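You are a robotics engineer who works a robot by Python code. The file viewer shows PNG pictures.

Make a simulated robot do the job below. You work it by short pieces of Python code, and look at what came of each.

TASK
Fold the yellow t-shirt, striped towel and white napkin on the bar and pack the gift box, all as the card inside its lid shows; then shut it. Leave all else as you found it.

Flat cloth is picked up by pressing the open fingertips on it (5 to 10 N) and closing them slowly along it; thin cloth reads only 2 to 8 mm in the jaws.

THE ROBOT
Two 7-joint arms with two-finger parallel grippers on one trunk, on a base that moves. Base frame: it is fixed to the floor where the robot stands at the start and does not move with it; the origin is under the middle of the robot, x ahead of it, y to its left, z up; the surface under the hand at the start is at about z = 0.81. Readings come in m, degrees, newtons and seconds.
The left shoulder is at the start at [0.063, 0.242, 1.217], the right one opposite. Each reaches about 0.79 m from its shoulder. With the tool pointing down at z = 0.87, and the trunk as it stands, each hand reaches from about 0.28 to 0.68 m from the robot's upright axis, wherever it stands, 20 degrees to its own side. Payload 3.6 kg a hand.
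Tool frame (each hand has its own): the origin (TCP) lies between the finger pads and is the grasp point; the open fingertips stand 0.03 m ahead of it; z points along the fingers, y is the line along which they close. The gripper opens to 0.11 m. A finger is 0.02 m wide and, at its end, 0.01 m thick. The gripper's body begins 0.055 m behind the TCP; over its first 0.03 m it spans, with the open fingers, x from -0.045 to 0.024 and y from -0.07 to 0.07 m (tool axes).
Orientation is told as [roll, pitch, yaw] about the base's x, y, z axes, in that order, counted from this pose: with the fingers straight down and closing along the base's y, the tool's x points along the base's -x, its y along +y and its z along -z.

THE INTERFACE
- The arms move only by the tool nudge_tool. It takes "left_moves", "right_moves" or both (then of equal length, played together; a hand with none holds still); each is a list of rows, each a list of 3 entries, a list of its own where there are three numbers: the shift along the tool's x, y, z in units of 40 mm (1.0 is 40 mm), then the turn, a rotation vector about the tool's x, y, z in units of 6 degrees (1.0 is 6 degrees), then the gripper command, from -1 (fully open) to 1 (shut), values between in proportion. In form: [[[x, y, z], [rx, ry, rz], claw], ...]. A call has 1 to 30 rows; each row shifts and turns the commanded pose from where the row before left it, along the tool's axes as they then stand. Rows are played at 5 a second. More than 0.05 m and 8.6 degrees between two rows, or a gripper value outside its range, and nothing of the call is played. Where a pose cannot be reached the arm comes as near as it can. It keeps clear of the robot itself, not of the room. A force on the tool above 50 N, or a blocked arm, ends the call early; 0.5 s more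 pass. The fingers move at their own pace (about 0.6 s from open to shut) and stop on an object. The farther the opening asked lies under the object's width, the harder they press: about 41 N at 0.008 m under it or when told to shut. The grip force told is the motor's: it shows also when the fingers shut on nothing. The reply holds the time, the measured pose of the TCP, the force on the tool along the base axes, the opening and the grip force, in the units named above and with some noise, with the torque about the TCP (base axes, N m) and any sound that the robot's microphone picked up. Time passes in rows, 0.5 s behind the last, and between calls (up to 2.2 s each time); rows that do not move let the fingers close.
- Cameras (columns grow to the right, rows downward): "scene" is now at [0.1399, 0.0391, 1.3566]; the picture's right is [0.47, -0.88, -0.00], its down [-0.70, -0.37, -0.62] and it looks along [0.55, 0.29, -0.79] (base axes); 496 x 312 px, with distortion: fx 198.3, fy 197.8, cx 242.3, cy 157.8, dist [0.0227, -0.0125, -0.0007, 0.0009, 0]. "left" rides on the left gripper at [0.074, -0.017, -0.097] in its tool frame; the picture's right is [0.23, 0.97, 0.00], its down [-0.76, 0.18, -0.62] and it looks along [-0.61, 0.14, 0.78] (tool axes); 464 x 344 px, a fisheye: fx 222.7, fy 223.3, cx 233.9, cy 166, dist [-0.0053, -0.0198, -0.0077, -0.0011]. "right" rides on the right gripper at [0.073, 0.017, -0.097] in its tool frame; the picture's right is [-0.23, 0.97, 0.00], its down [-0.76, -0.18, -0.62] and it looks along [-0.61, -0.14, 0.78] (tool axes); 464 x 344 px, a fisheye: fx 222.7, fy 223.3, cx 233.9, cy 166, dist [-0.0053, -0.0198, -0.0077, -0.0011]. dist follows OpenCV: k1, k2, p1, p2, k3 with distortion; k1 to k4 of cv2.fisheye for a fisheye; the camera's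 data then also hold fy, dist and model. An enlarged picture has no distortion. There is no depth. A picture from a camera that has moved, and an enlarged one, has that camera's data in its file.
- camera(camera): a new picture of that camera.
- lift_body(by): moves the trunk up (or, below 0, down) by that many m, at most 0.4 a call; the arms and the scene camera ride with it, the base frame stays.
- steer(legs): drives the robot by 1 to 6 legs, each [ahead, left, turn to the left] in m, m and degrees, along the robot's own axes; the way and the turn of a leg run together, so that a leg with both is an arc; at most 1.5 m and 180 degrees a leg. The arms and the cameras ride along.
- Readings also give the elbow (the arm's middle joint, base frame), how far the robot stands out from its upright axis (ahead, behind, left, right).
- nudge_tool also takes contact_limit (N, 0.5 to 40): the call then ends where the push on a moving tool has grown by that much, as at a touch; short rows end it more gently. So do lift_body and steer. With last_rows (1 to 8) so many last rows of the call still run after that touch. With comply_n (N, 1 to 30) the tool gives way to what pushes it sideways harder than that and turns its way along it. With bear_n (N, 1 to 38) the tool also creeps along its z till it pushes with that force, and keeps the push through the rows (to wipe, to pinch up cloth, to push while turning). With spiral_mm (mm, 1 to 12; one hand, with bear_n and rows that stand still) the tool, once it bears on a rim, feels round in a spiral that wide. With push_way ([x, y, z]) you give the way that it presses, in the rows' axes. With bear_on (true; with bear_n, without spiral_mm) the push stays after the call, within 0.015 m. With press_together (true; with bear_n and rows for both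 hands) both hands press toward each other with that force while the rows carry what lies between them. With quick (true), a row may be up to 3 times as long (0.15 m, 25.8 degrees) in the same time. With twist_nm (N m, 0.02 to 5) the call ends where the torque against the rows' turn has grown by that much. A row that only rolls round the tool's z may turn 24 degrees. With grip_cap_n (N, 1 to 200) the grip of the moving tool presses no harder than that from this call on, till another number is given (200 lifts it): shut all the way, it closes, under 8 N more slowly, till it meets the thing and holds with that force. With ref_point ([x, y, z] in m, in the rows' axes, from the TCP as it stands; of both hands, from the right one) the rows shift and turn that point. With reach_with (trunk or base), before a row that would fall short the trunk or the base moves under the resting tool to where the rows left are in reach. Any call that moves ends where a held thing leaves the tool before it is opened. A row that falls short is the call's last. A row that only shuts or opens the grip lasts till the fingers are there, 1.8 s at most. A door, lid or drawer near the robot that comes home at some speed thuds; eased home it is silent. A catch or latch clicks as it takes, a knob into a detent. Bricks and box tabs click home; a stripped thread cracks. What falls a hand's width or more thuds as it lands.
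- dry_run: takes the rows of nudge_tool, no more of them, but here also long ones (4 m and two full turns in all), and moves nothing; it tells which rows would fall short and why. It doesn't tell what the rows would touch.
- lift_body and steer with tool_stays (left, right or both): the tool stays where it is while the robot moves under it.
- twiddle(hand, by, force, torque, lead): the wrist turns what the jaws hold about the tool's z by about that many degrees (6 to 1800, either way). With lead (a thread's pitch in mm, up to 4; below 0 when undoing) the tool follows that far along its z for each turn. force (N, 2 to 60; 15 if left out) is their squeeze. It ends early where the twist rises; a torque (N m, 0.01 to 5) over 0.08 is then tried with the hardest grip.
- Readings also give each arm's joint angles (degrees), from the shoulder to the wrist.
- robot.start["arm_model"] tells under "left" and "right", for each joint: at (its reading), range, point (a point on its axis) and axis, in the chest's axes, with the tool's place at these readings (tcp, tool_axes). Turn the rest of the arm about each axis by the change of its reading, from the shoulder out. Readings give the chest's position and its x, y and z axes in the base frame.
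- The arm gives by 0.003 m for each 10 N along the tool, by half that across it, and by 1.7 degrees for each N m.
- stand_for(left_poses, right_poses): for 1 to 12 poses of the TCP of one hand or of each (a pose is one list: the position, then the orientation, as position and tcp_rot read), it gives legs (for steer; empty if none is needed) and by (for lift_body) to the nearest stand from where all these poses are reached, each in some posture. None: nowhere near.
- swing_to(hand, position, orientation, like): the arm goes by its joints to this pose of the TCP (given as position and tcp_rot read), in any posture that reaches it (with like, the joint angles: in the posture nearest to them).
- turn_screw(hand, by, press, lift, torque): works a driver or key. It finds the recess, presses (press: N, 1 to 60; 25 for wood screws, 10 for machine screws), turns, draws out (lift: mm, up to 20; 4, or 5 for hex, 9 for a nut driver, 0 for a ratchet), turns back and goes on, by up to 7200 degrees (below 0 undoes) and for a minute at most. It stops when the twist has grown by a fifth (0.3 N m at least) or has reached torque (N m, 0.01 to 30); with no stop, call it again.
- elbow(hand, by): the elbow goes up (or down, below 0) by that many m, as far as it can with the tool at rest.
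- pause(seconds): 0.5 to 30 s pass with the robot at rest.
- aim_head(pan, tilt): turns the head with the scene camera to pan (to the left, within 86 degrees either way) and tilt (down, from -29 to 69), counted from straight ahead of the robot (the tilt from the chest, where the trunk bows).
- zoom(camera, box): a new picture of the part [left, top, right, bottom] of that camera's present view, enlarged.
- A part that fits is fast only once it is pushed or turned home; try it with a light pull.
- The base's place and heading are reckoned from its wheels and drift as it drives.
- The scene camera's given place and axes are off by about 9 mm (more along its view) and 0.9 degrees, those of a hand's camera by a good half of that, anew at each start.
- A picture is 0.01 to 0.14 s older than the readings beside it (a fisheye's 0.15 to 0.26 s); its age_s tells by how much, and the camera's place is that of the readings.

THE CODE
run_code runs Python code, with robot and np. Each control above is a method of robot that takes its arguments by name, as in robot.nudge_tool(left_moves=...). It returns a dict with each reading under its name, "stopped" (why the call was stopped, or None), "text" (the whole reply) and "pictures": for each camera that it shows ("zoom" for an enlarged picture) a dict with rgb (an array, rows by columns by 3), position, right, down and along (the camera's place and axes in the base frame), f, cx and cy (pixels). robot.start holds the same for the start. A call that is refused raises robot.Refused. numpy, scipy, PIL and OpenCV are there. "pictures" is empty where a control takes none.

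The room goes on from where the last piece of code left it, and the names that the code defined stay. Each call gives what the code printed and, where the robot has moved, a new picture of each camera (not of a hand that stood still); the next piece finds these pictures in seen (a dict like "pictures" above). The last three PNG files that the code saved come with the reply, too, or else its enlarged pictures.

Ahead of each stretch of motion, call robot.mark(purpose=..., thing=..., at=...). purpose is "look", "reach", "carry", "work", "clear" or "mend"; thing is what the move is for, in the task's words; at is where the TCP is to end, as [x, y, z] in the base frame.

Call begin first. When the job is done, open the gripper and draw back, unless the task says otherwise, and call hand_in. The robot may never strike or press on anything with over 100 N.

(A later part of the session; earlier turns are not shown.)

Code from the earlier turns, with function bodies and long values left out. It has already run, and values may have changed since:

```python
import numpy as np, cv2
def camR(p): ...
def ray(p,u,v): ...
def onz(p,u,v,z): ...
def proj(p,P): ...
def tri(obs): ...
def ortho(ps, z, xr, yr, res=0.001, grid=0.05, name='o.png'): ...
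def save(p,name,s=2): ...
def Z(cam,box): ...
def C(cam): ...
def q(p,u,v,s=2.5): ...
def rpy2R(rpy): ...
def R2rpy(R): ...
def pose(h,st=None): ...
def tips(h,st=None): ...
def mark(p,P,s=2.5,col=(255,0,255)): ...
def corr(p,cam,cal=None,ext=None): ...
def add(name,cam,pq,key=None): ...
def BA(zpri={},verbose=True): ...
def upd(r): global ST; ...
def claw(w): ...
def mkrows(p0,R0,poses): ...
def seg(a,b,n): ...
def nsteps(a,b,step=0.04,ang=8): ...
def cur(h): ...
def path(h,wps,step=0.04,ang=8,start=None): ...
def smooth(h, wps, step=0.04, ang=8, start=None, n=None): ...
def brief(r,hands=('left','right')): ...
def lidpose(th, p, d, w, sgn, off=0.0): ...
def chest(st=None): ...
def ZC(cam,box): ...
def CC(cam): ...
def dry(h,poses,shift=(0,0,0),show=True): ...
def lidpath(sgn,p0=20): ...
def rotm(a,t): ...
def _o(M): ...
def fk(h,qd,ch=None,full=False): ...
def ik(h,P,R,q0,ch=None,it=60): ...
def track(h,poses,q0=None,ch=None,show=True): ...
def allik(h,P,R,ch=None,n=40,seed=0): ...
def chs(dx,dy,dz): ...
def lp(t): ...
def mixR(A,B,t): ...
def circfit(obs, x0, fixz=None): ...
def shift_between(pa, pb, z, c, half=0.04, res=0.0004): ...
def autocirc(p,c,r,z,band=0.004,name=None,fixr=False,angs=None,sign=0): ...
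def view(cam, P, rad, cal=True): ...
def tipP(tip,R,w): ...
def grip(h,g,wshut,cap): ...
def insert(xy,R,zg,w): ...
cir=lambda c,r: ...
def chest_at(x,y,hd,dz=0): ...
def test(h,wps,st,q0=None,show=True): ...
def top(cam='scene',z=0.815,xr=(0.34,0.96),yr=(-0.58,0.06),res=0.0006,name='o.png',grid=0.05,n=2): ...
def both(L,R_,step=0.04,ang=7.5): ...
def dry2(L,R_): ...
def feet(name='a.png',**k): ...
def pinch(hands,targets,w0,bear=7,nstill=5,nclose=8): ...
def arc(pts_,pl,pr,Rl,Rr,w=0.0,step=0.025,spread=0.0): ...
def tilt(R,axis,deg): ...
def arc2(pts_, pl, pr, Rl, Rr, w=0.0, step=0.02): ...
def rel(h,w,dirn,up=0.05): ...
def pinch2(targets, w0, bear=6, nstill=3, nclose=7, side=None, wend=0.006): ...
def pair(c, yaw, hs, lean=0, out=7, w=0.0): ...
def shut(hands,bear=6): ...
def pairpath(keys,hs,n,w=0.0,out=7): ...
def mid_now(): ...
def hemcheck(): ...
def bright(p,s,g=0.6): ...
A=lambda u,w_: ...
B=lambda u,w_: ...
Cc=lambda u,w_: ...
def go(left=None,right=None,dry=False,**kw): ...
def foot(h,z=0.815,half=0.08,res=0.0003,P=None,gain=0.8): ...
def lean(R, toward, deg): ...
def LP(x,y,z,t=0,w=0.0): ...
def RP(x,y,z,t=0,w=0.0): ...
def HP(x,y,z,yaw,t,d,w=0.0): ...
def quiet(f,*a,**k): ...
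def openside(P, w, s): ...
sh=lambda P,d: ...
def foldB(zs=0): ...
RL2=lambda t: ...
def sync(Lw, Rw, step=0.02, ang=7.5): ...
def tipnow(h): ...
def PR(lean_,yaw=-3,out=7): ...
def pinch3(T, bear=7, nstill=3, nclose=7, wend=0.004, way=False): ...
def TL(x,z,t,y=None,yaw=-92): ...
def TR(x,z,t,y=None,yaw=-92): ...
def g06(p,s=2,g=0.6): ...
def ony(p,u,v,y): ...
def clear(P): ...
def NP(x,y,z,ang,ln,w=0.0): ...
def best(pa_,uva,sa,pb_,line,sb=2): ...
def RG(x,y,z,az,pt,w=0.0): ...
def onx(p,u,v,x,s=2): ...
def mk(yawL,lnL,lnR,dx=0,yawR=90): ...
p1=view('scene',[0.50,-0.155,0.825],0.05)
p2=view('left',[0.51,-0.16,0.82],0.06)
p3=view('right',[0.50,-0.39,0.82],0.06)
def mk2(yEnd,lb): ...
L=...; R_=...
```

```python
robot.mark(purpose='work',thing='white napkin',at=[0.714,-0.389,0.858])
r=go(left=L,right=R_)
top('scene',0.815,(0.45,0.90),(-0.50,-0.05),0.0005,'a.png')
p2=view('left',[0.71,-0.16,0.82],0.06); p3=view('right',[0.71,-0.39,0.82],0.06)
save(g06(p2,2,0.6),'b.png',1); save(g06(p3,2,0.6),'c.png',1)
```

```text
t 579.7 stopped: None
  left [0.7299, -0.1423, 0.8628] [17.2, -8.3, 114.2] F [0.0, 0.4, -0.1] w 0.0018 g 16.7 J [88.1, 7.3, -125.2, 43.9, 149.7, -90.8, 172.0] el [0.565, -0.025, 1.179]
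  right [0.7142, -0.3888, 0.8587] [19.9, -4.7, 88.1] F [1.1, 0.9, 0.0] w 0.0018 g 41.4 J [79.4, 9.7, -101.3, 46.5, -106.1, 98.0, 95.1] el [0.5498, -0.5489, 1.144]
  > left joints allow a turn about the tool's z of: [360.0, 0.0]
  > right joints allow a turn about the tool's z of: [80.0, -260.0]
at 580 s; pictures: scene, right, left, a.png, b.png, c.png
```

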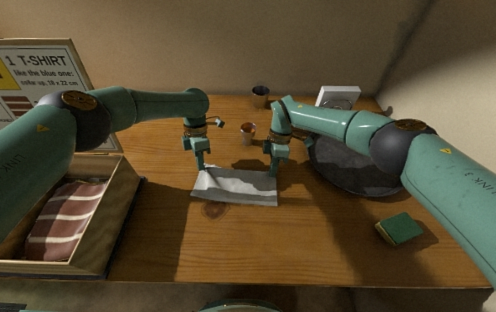

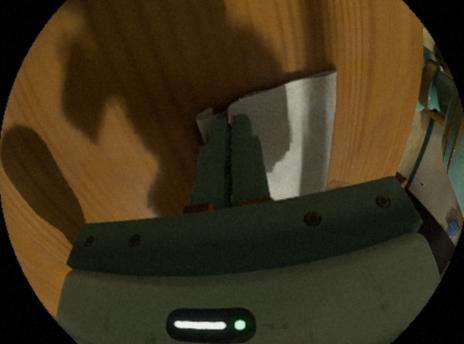

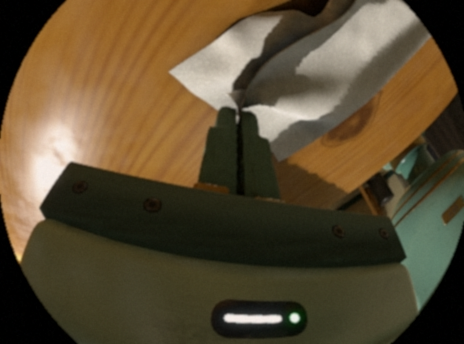

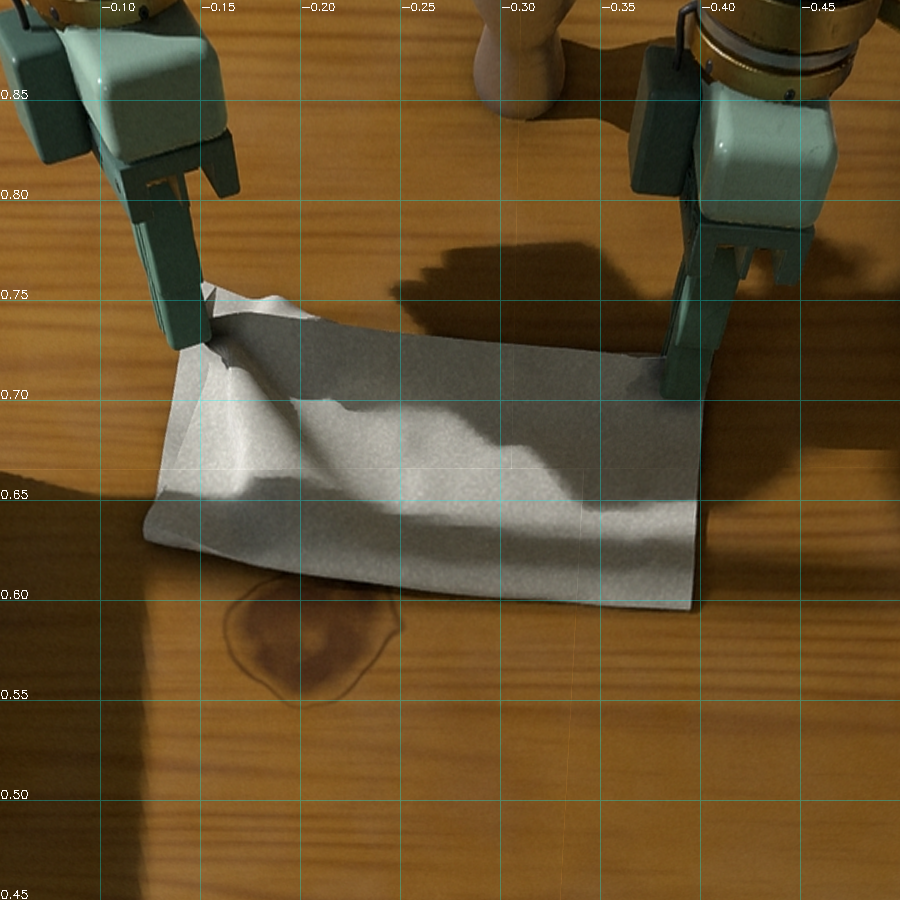

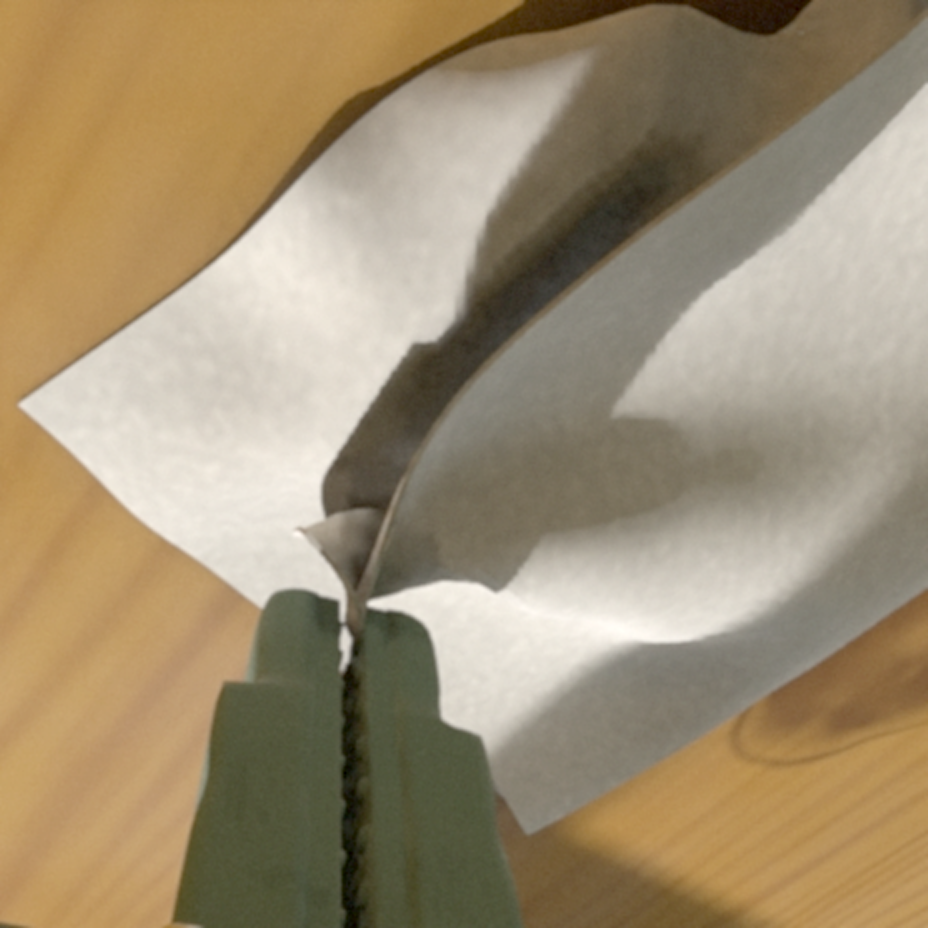

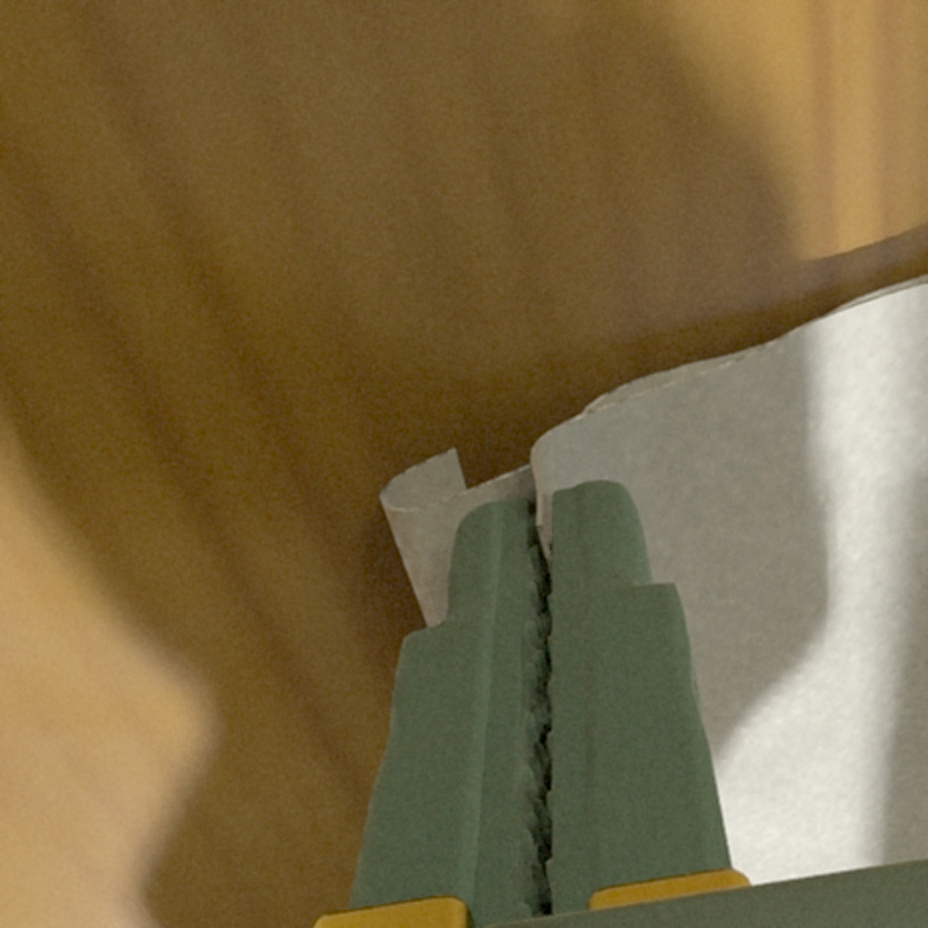

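```python
robot.mark(purpose='clear',thing='white napkin',at=[0.73,-0.39,0.93])
L0=cur('left');R0=cur('right')
L1=sh(L0,[0.005,-0.002,-0.004]); 
La=[L1,openside(L1,0.012,1),sh(openside(L1,0.024,1),[0,0,0.003]),sh(openside(L1,0.034,1),[0,0,0.008]),sh(openside(L1,0.036,1),[0,0.002,0.016]),sh(openside(L1,0.036,1),[0,0.006,0.04])]
Ra=[R0,openside(R0,0.012,1),sh(openside(R0,0.024,1),[0,0,0.003]),sh(openside(R0,0.034,1),[0,0,0.008]),sh(openside(R0,0.036,1),[0,0,0.016]),sh(openside(R0,0.036,1),[0,0,0.04])]
Lb=smooth('left',[HP(0.66,-0.13,0.92,70,0,(1,0),0.046),HP(0.59,-0.14,0.93,10,5,(1,0),0.046)],start=La[-1],n=15)
Rb=smooth('right',[HP(0.725,-0.385,0.92,120,12,(-1,0),0.046),HP(0.73,-0.37,0.95,160,8,(-1,0),0.046)],start=Ra[-1],n=15)
t=dry2(La+Lb,Ra+Rb)
if 'every' in t:
    r=go(left=La+Lb,right=Ra+Rb)
    top('scene',0.815,(0.50,0.85),(-0.45,-0.08),0.0004,'a.png')
```

```text
every row is in reach
t 584.3 stopped: None
  left [0.5882, -0.14, 0.9605] [-0.9, -4.6, 9.6] F [-0.2, 0.0, 0.0] w 0.0444 g 0.1 J [104.0, 36.3, -116.8, 122.1, 101.3, -79.9, 120.4] el [0.5251, 0.1229, 1.262]
  right [0.7342, -0.3698, 0.9795] [3.0, -7.6, 160.0] F [0.4, 0.3, 0.2] w 0.0448 g 0.1 J [96.6, 13.4, -105.5, 66.1, -106.8, 97.9, 39.9] el [0.5622, -0.5691, 1.233]
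  > left joints allow a turn about the tool's z of: [300.0, -50.0]
  > right joints allow a turn about the tool's z of: [140.0, -210.0]
at 584 s; pictures: scene, right, left, a.png
```

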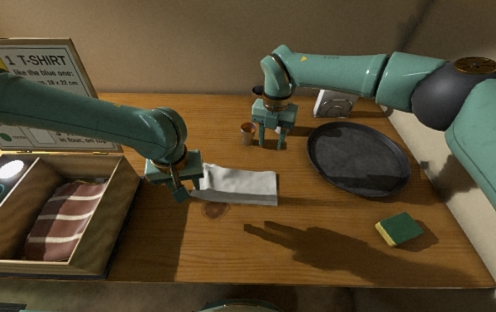

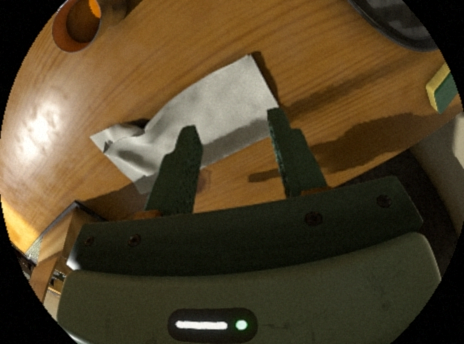

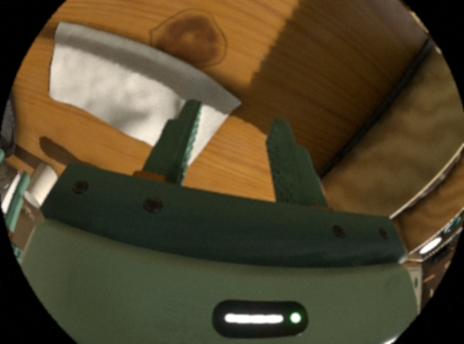

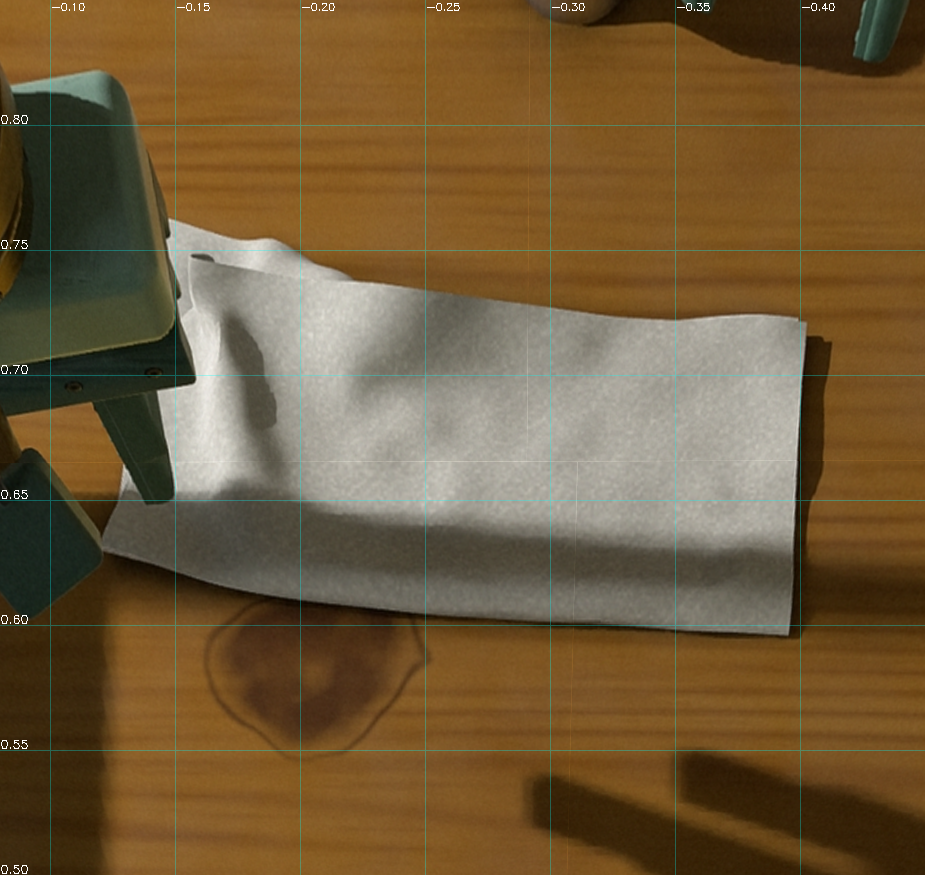

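```python
top('right',0.815,(0.55,0.80),(-0.43,-0.10),0.0004,'a.png')
top('left',0.815,(0.55,0.80),(-0.43,-0.10),0.0004,'b.png')
for hs,out in [(0.058,7.5),(0.052,10),(0.048,12),(0.045,14),(0.04,16)]:
    a,b=pair([0.662,-0.266,0.815],-5,hs,0,out,0.046); a2,b2=pair([0.662,-0.266,0.87],-5,hs+0.004,0,out,0.046)
    L,R_=sync([a2,a],[b2,b],step=0.03); print(hs,out,end=' '); dry2(L,R_)
```

```text
0.058 7.5 every row is in reach
0.052 10 every row is in reach
0.048 12 every row is in reach
0.045 14 every row is in reach
0.04 16 every row is in reach
at 584 s; pictures: scene, a.png, b.png
```

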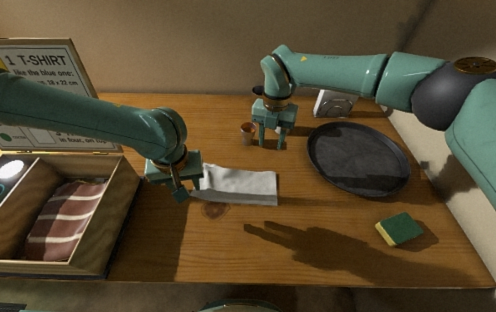

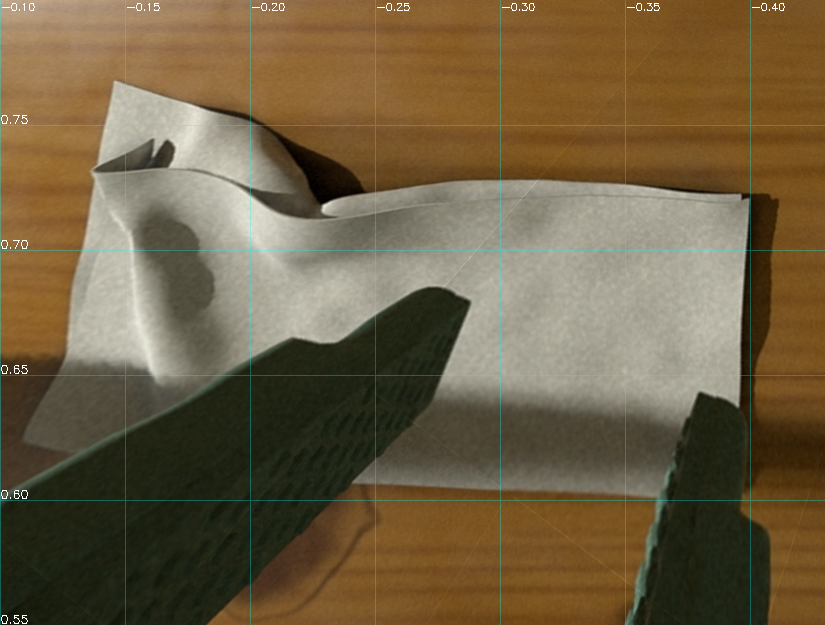

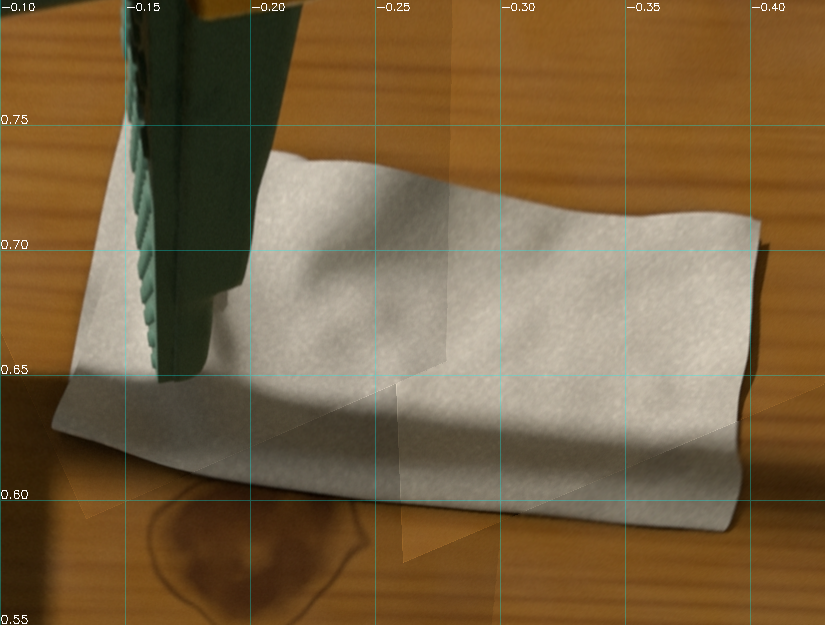

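```python
C=np.array([0.656,-0.262,0.0]); HS,OUT=0.041,15
a,b=pair(C+[0,0,0.826],-4,HS,0,OUT,0.046); a2,b2=pair(C+[0,0,0.875],-4,HS+0.008,0,OUT,0.046)
L,R_=sync([a2,a],[b2,b],step=0.028); t=dry2(L,R_)
if 'every' in t:
    robot.mark(purpose='reach',thing='white napkin',at=[float(v) for v in b[0]])
    r=go(left=L,right=R_)
    feet('a.png',z=0.815)
```

```text
every row is in reach
t 586.9 stopped: None
  left [0.6087, -0.2587, 0.8553] [0.0, -15.2, -3.7] F [-0.1, -0.4, -0.1] w 0.0444 g 0.0 J [87.8, 11.7, -119.0, 102.6, 78.3, -76.0, 122.8] el [0.564, -0.002, 1.179]
  right [0.7053, -0.2645, 0.8556] [0.0, -14.8, 176.2] F [0.6, 0.7, 0.0] w 0.0448 g 0.1 J [79.2, -12.4, -108.1, 29.5, -103.3, 94.7, 15.3] el [0.537, -0.43, 1.1431]
  > left joints allow a turn about the tool's z of: [300.0, -50.0]
  > right joints allow a turn about the tool's z of: [160.0, -180.0]
Traceback (most recent call last):
  File "code52", line 14, in feet
    def feet(name='a.png',**k): Image.fromarray(np.hstack([cv2.resize(foot(h,**k),(534,534)) for h in('left','right')])).save(name)
                                                                      ~~~~^^^^^^^
  File "code96", line 4, in foot
    v=view(h,[c[0],c[1],z],half); xr=(c[0]-half,c[0]+half);yr=(c[1]-half,c[1]+half)
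  File "code30", line 30, in view
    p=CC(cam); P=np.array(P,float); d=P-p['position']; d/=np.linalg.norm(d)
  File "code10", line 3, in CC
    def CC(cam): return corr(C(cam),cam)
                             ~^^^^^
TypeError: 'numpy.ndarray' object is not callable
at 587 s; pictures: scene, right, left
```

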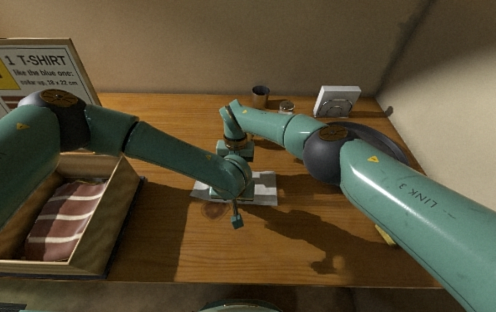

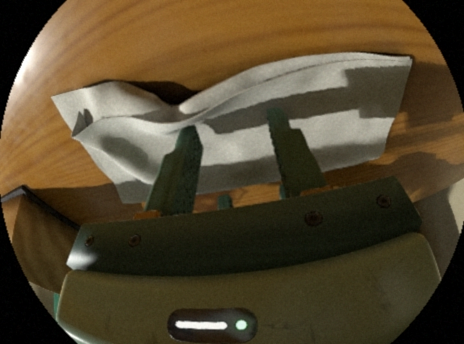

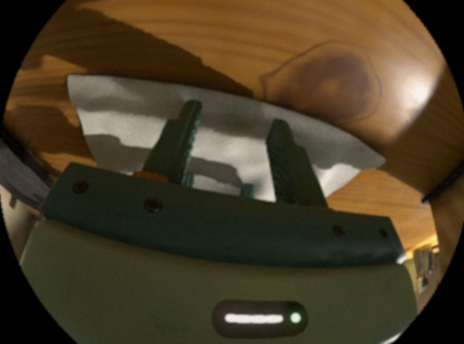

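```python
CEN=np.array([0.656,-0.262,0.0])
def C(cam): return robot.camera(camera=cam)['pictures'][cam]
feet('a.png',z=0.815)
save(g06(view('right',[0.71,-0.262,0.82],0.06),2,0.7),'b.png',1)
```

```text
at 587 s; pictures: a.png, b.png
```

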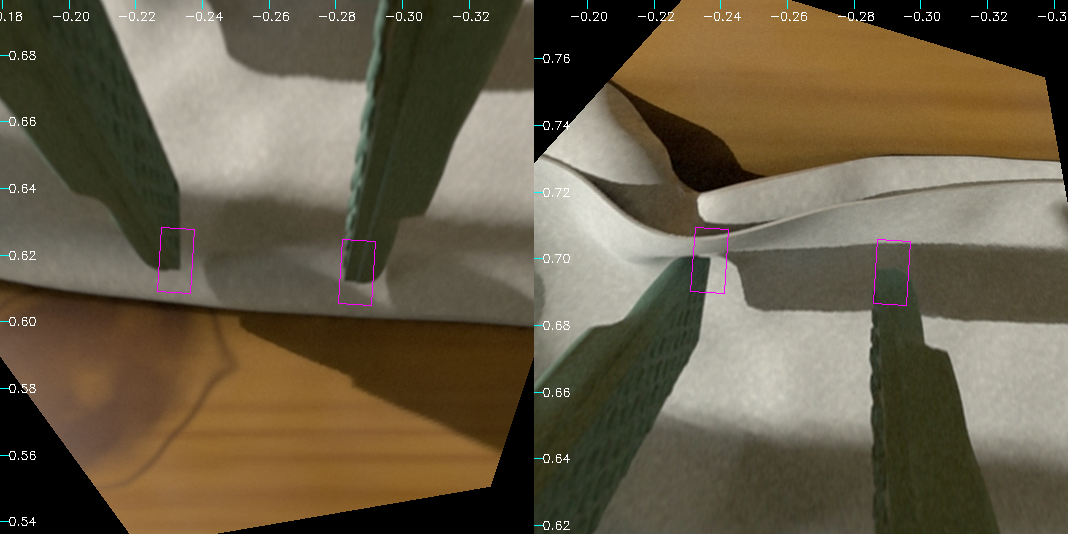

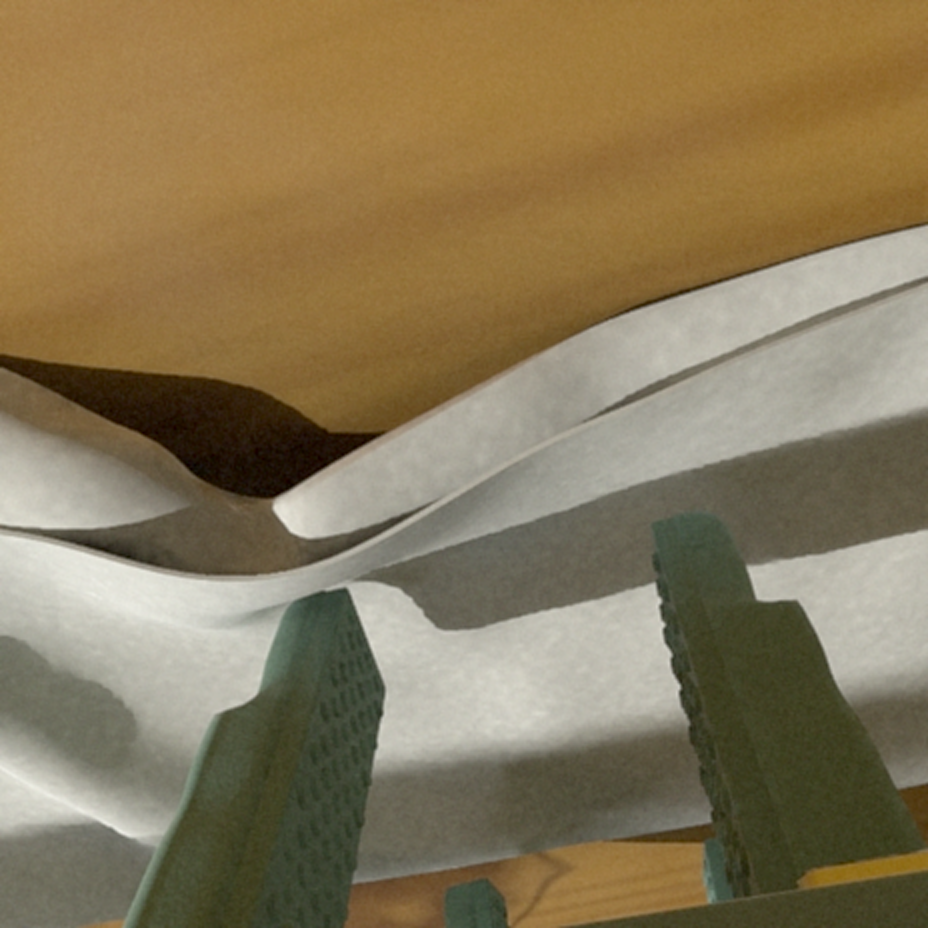

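```python
a,b=pair(CEN+[0.001,0,0.820],-4,HS,0,OUT,0.046)
tl=a[0]+a[1][:,2]*0.03; tr=b[0]+b[1][:,2]*0.03
robot.mark(purpose='reach',thing='white napkin',at=[float(v) for v in b[0]])
r=pinch3(dict(left=(tl,a[1],0.046,0),right=(tr,b[1],0.046,0)),bear=8,nstill=4,nclose=7,wend=0.005)
print(tipnow('left'),tipnow('right'))
save(g06(view('right',[0.70,-0.262,0.825],0.07),2,0.7),'a.png',1); save(g06(view('left',[0.615,-0.26,0.825],0.07),2,0.7),'b.png',1)
```

```text
t 596.6 stopped: None
  left [0.6108, -0.2593, 0.8406] [0.0, -14.9, -4.1] F [-0.5, -0.4, 7.7] w 0.0088 g 38.3 J [85.7, 11.3, -119.2, 99.8, 77.1, -74.6, 120.5] el [0.5611, -0.0041, 1.1679]
  right [0.7044, -0.2653, 0.8451] [0.1, -15.0, 175.5] F [-0.6, -1.5, 8.6] w 0.0053 g 6.1 J [77.2, -14.5, -108.5, 24.0, -103.0, 94.7, 12.9] el [0.5302, -0.419, 1.1341]
  > left joints allow a turn about the tool's z of: [300.0, -50.0]
  > right joints allow a turn about the tool's z of: [160.0, -180.0]
[ 0.6185 -0.2599  0.8116] [ 0.6967 -0.2647  0.8161]
at 597 s; pictures: scene, right, left, a.png, b.png
```

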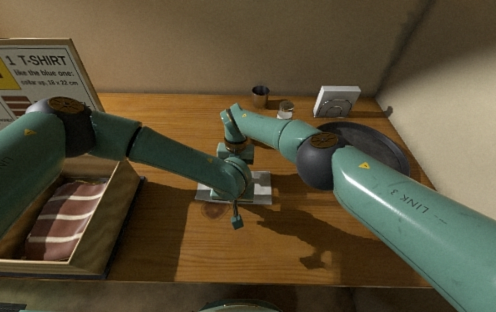

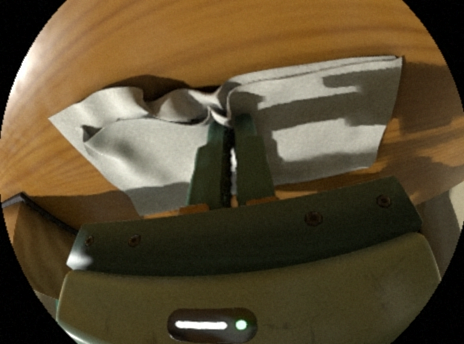

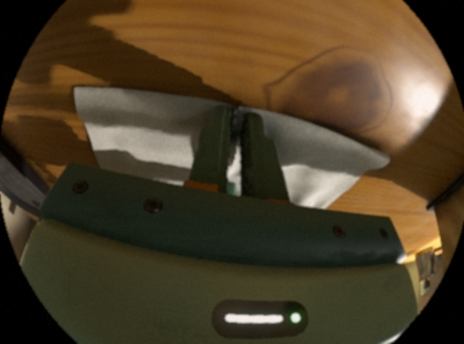

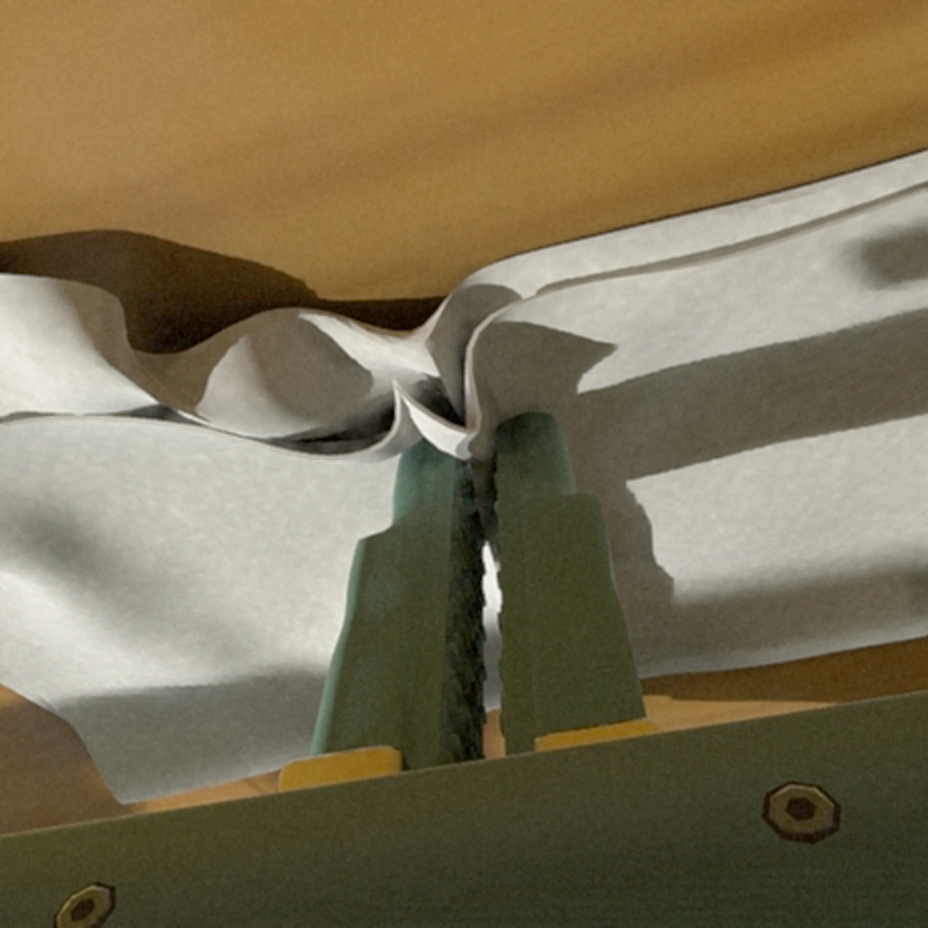

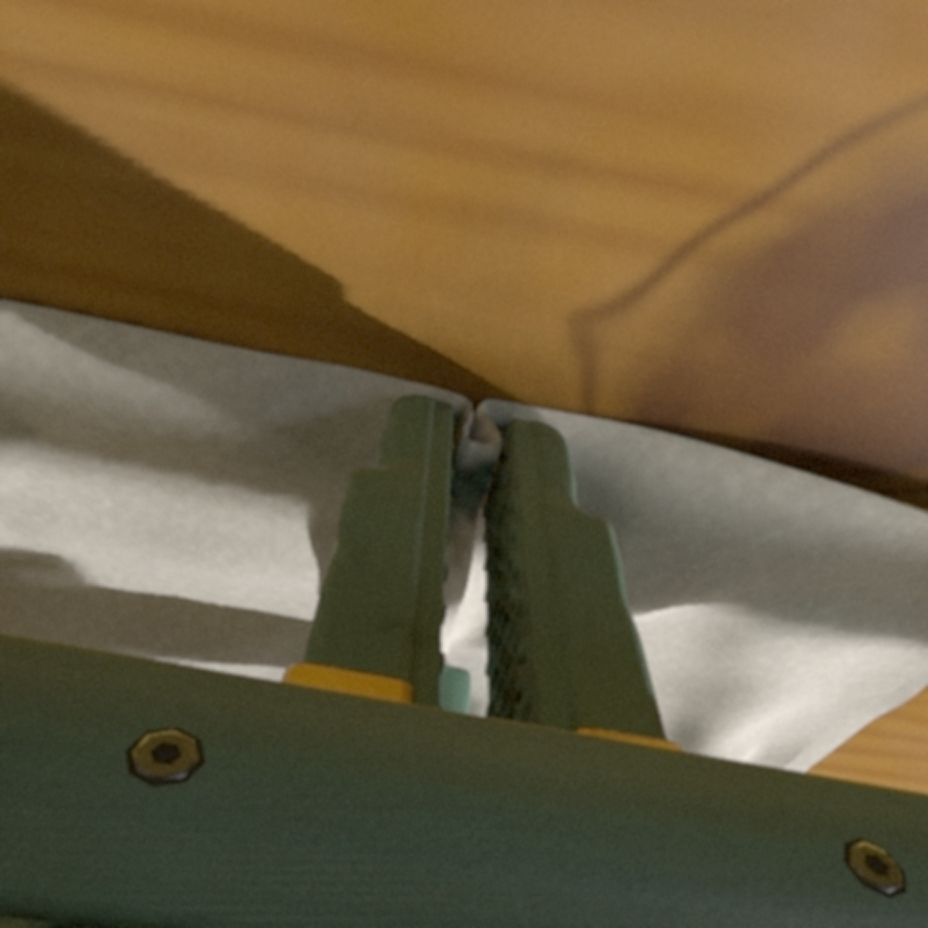

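```python
robot.mark(purpose='work',thing='white napkin',at=[0.68,-0.265,1.0])
r=shut(['right'],bear=6)
hs0=np.linalg.norm((tipnow('left')-tipnow('right'))[:2])/2; mid=(tipnow('left')+tipnow('right'))/2; print(hs0,mid)
L,R_=pairpath([(mid+[0,0,0.002],-4,0),((mid[0],mid[1],0.87),-4,0),((0.65,mid[1],0.975),-6,0)],hs0+0.001,10,out=OUT)
t=dry2(L,R_)
if 'every' in t:
    r=go(left=L,right=R_)
    save(g06(view('right',[0.68,-0.262,0.91],0.10),2,0.7),'a.png',1); save(g06(view('left',[0.62,-0.26,0.91],0.10),2,0.7),'b.png',1); save(g06(view('scene',[0.65,-0.26,0.91],0.13),2,0.7),'c.png',1)
```

```text
t 597.4 stopped: None
  right [0.7043, -0.2654, 0.8451] [0.0, -15.1, 175.5] F [-0.4, -1.0, 6.1] w 0.0049 g 6.3 J [77.3, -14.3, -108.5, 24.4, -103.0, 94.6, 13.2] el [0.53, -0.4201, 1.1342]
  > right joints allow a turn about the tool's z of: [160.0, -180.0]
0.03911063700867974 [ 0.6575 -0.2623  0.8139]
every row is in reach
t 599.9 stopped: None
  left [0.6035, -0.2565, 1.0006] [0.1, -15.4, -5.8] F [3.2, -0.5, -0.7] w 0.0088 g 37.7 J [106.5, 16.2, -110.8, 115.9, 99.7, -84.4, 122.4] el [0.562, 0.02, 1.2839]
  right [0.697, -0.2673, 1.0018] [0.0, -15.5, 174.3] F [-2.2, 1.0, 0.0] w 0.0021 g 40.9 J [97.2, -0.8, -104.2, 56.8, -100.3, 104.4, 27.0] el [0.5641, -0.4919, 1.2371]
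  > left joints allow a turn about the tool's z of: [300.0, -50.0]
  > right joints allow a turn about the tool's z of: [150.0, -200.0]
at 601 s; pictures: scene, right, left, a.png, b.png, c.png
```

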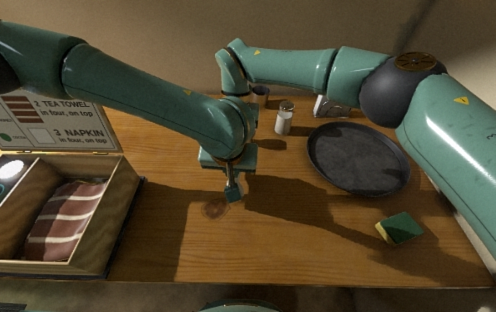

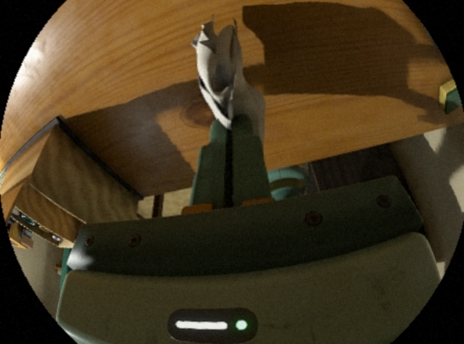

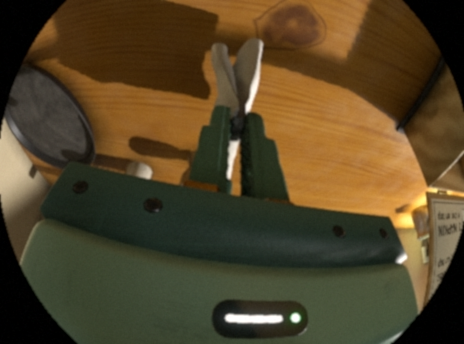

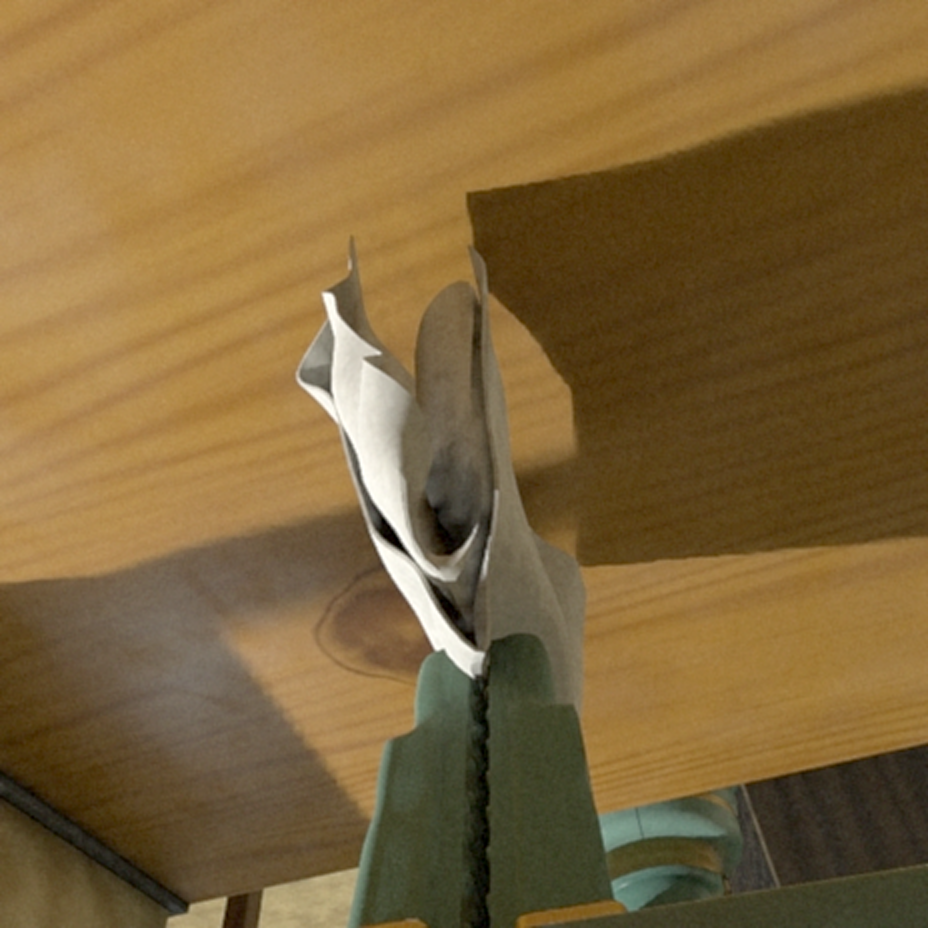

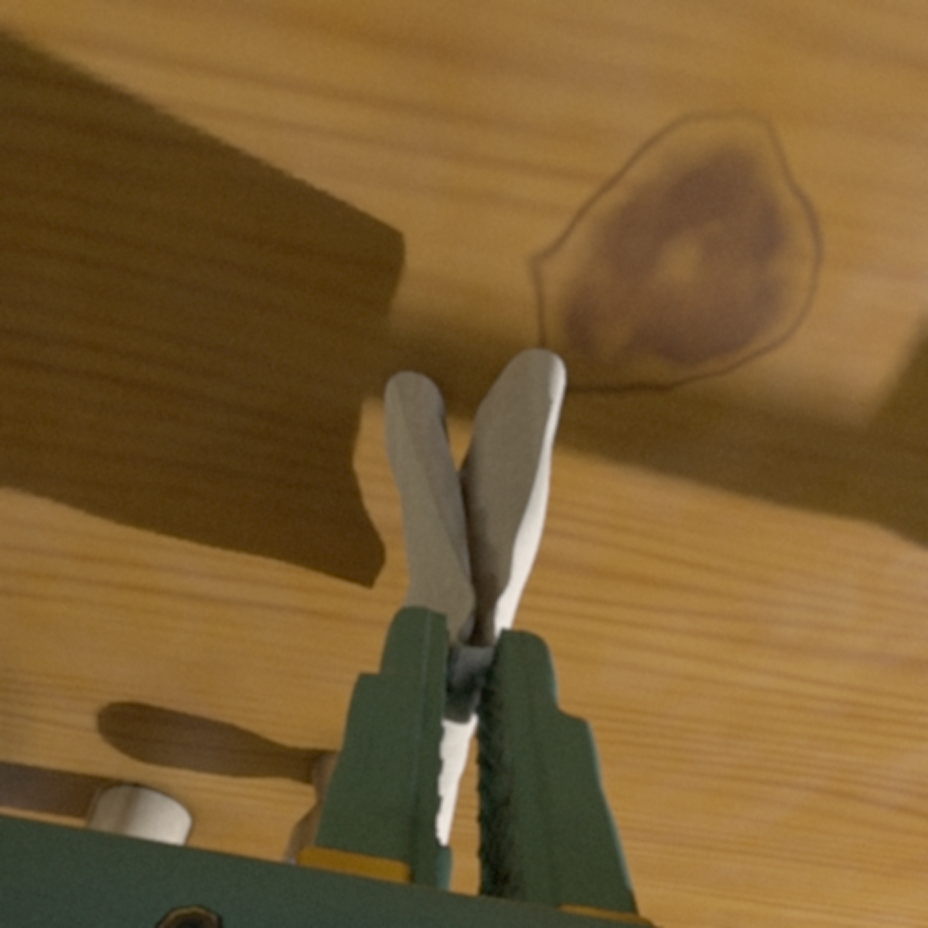

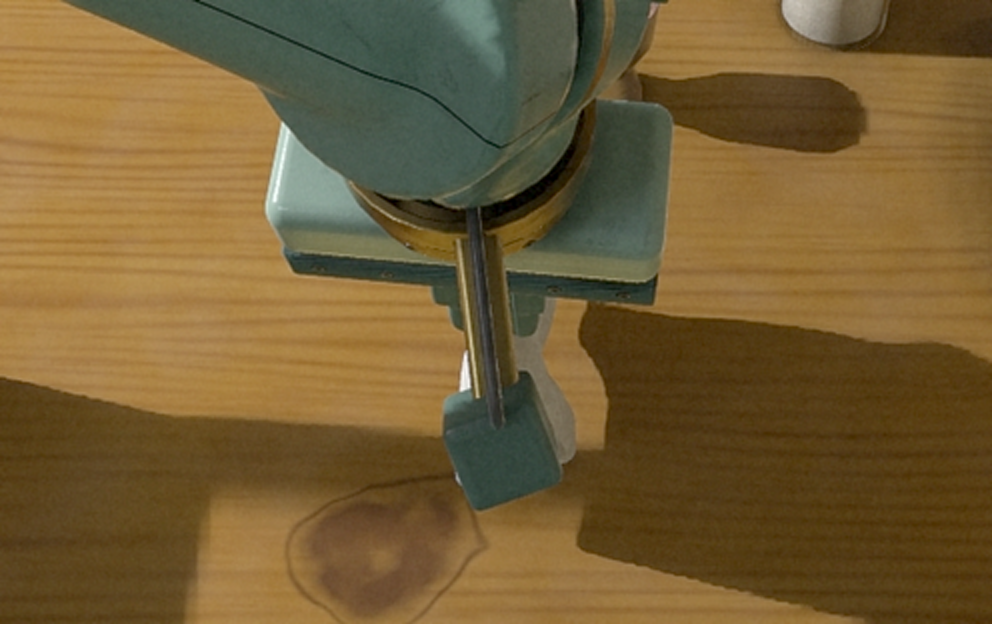

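```python
mid=(tipnow('left')+tipnow('right'))/2; HS2=0.039
for xe in (0.60,0.62):
    L,R_=pairpath([(mid,-6,0),((0.63,-0.266,1.05),-45,0),((xe,-0.27,1.10),-91,0)],HS2,22,out=OUT)
    t=dry2(L,R_)
    if 'every' in t: break
if 'every' in t:
    robot.mark(purpose='carry',thing='white napkin',at=[xe,-0.317,1.13])
    r=go(left=L,right=R_)
    save(g06(view('right',[xe,-0.29,1.04],0.10),2,0.7),'a.png',1); ps=view('scene',[xe,-0.27,1.04],0.11); save(g06(ps,2,0.7),'c.png',1)
```

```text
every row is in reach
t 606.6 stopped: None
  left [0.6008, -0.2238, 1.1285] [-0.2, -15.2, -90.9] F [-0.1, -0.3, -0.7] w 0.0077 g 33.3 J [105.3, 33.1, -86.7, 113.6, 131.9, -95.2, 19.4] el [0.5319, 0.1059, 1.284]
  right [0.5995, -0.3168, 1.1277] [-0.5, -15.2, 89.3] F [0.3, 1.3, 0.0] w 0.0021 g 41.0 J [102.7, 28.5, -83.8, 112.0, -109.7, 97.6, 144.6] el [0.537, -0.6481, 1.2739]
  > left joints allow a turn about the tool's z of: [230.0, -200.0]
  > right joints allow a turn about the tool's z of: [30.0, -320.0]
at 607 s; pictures: scene, right, left, a.png, c.png
```

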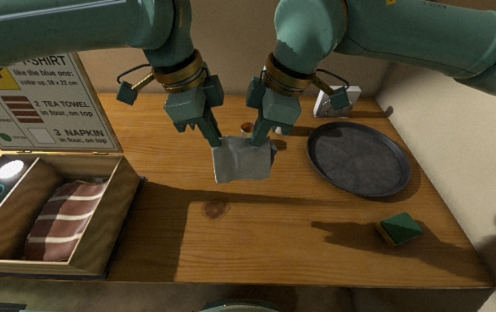

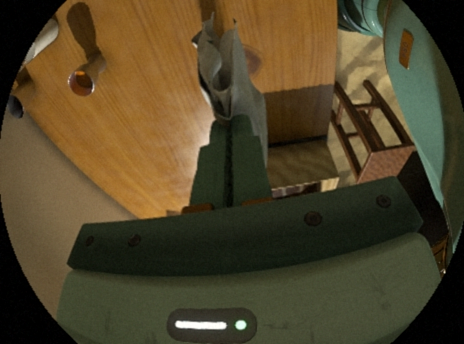

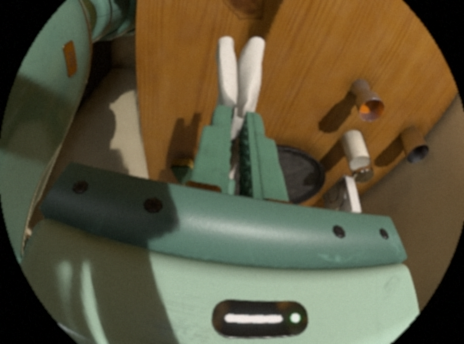

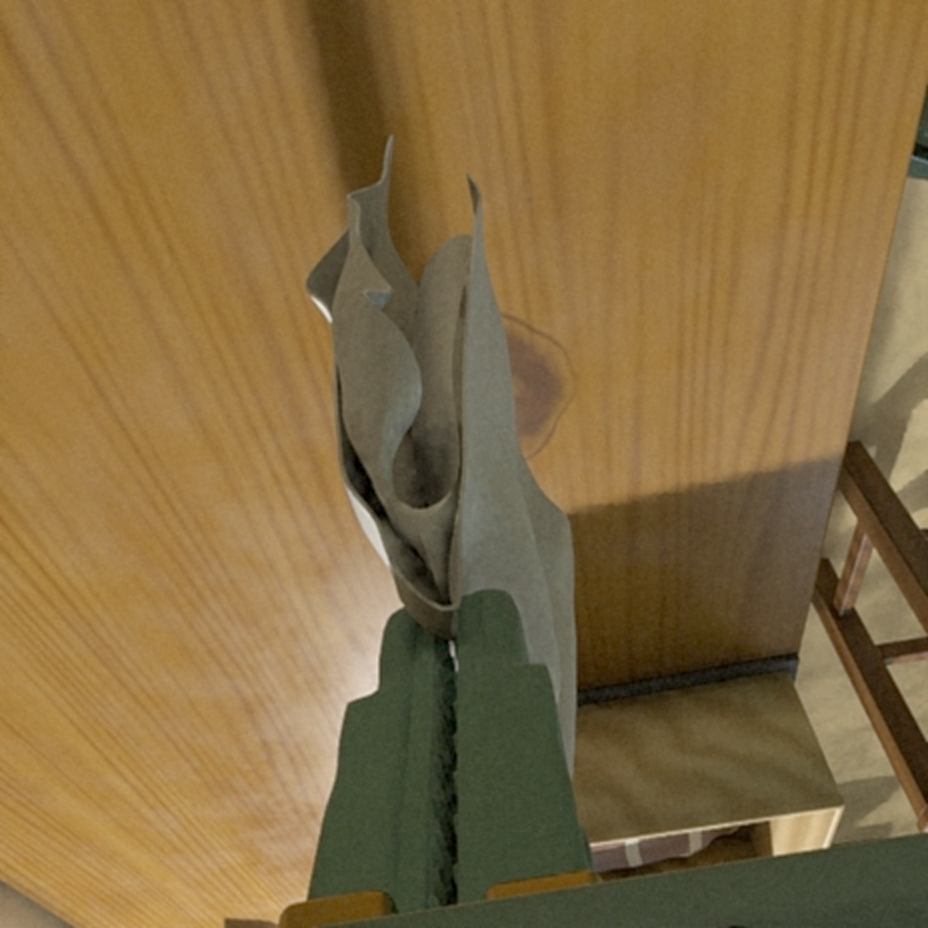

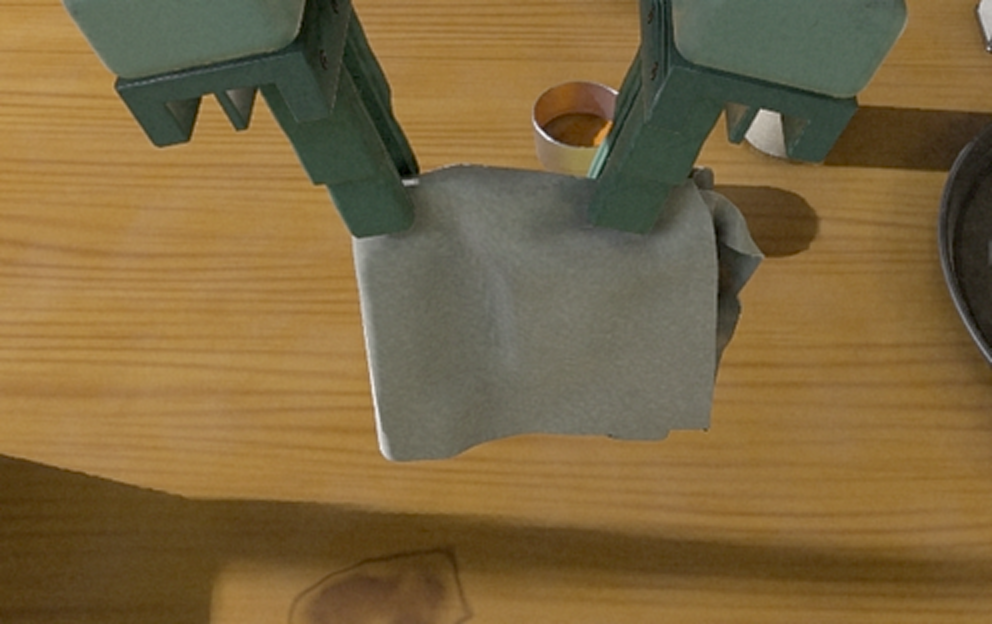

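```python
robot.mark(purpose='carry',thing='white napkin',at=[0.59,0.125,1.13])
r=upd(robot.steer(legs=[[-0.014,0.44,0]])); brief(r); print(r['text'][:400])
top('scene',0.86,(0.36,0.80),(-0.02,0.40),0.0005,'a.png')
top('left',0.86,(0.36,0.80),(-0.02,0.40),0.0005,'b.png')
top('right',0.86,(0.36,0.80),(-0.02,0.40),0.0005,'c.png')
```

```text
t 610.5 stopped: None
  left [0.5921, 0.2082, 1.1285] [-0.2, -15.2, -90.5] F [0.3, -0.4, -0.3] w 0.0077 g 32.9 J [105.3, 33.1, -86.7, 113.7, 131.9, -95.2, 19.5] el [0.522, 0.5389, 1.284]
  right [0.5916, 0.1147, 1.1275] [-0.4, -15.3, 89.3] F [0.3, 1.2, 0.4] w 0.0021 g 40.9 J [102.7, 28.6, -83.7, 112.1, -109.8, 97.6, 145.0] el [0.5299, -0.2151, 1.2741]
t: 610.5
left_position: [0.5921, 0.2082, 1.1285]
left_tcp_rot: [-0.2, -15.2, -90.5]
left_contact_force: [0.3, -0.4, -0.3]
left_ft_torque: [-0.11, 0.04, 0.0]
left_width: 0.0077
left_grip_force: 32.9
left_joint angles: [105.3, 33.1, -86.7, 113.7, 131.9, -95.2, 19.5]
left_elbow: [0.522, 0.5389, 1.284]
right_position: [0.5916, 0.1147, 1.1275]
right_tcp_rot: [-0.4, -15.3, 89.3]
right_contact_force: [0.
at 611 s; pictures: scene, right, left, a.png, b.png, c.png
```

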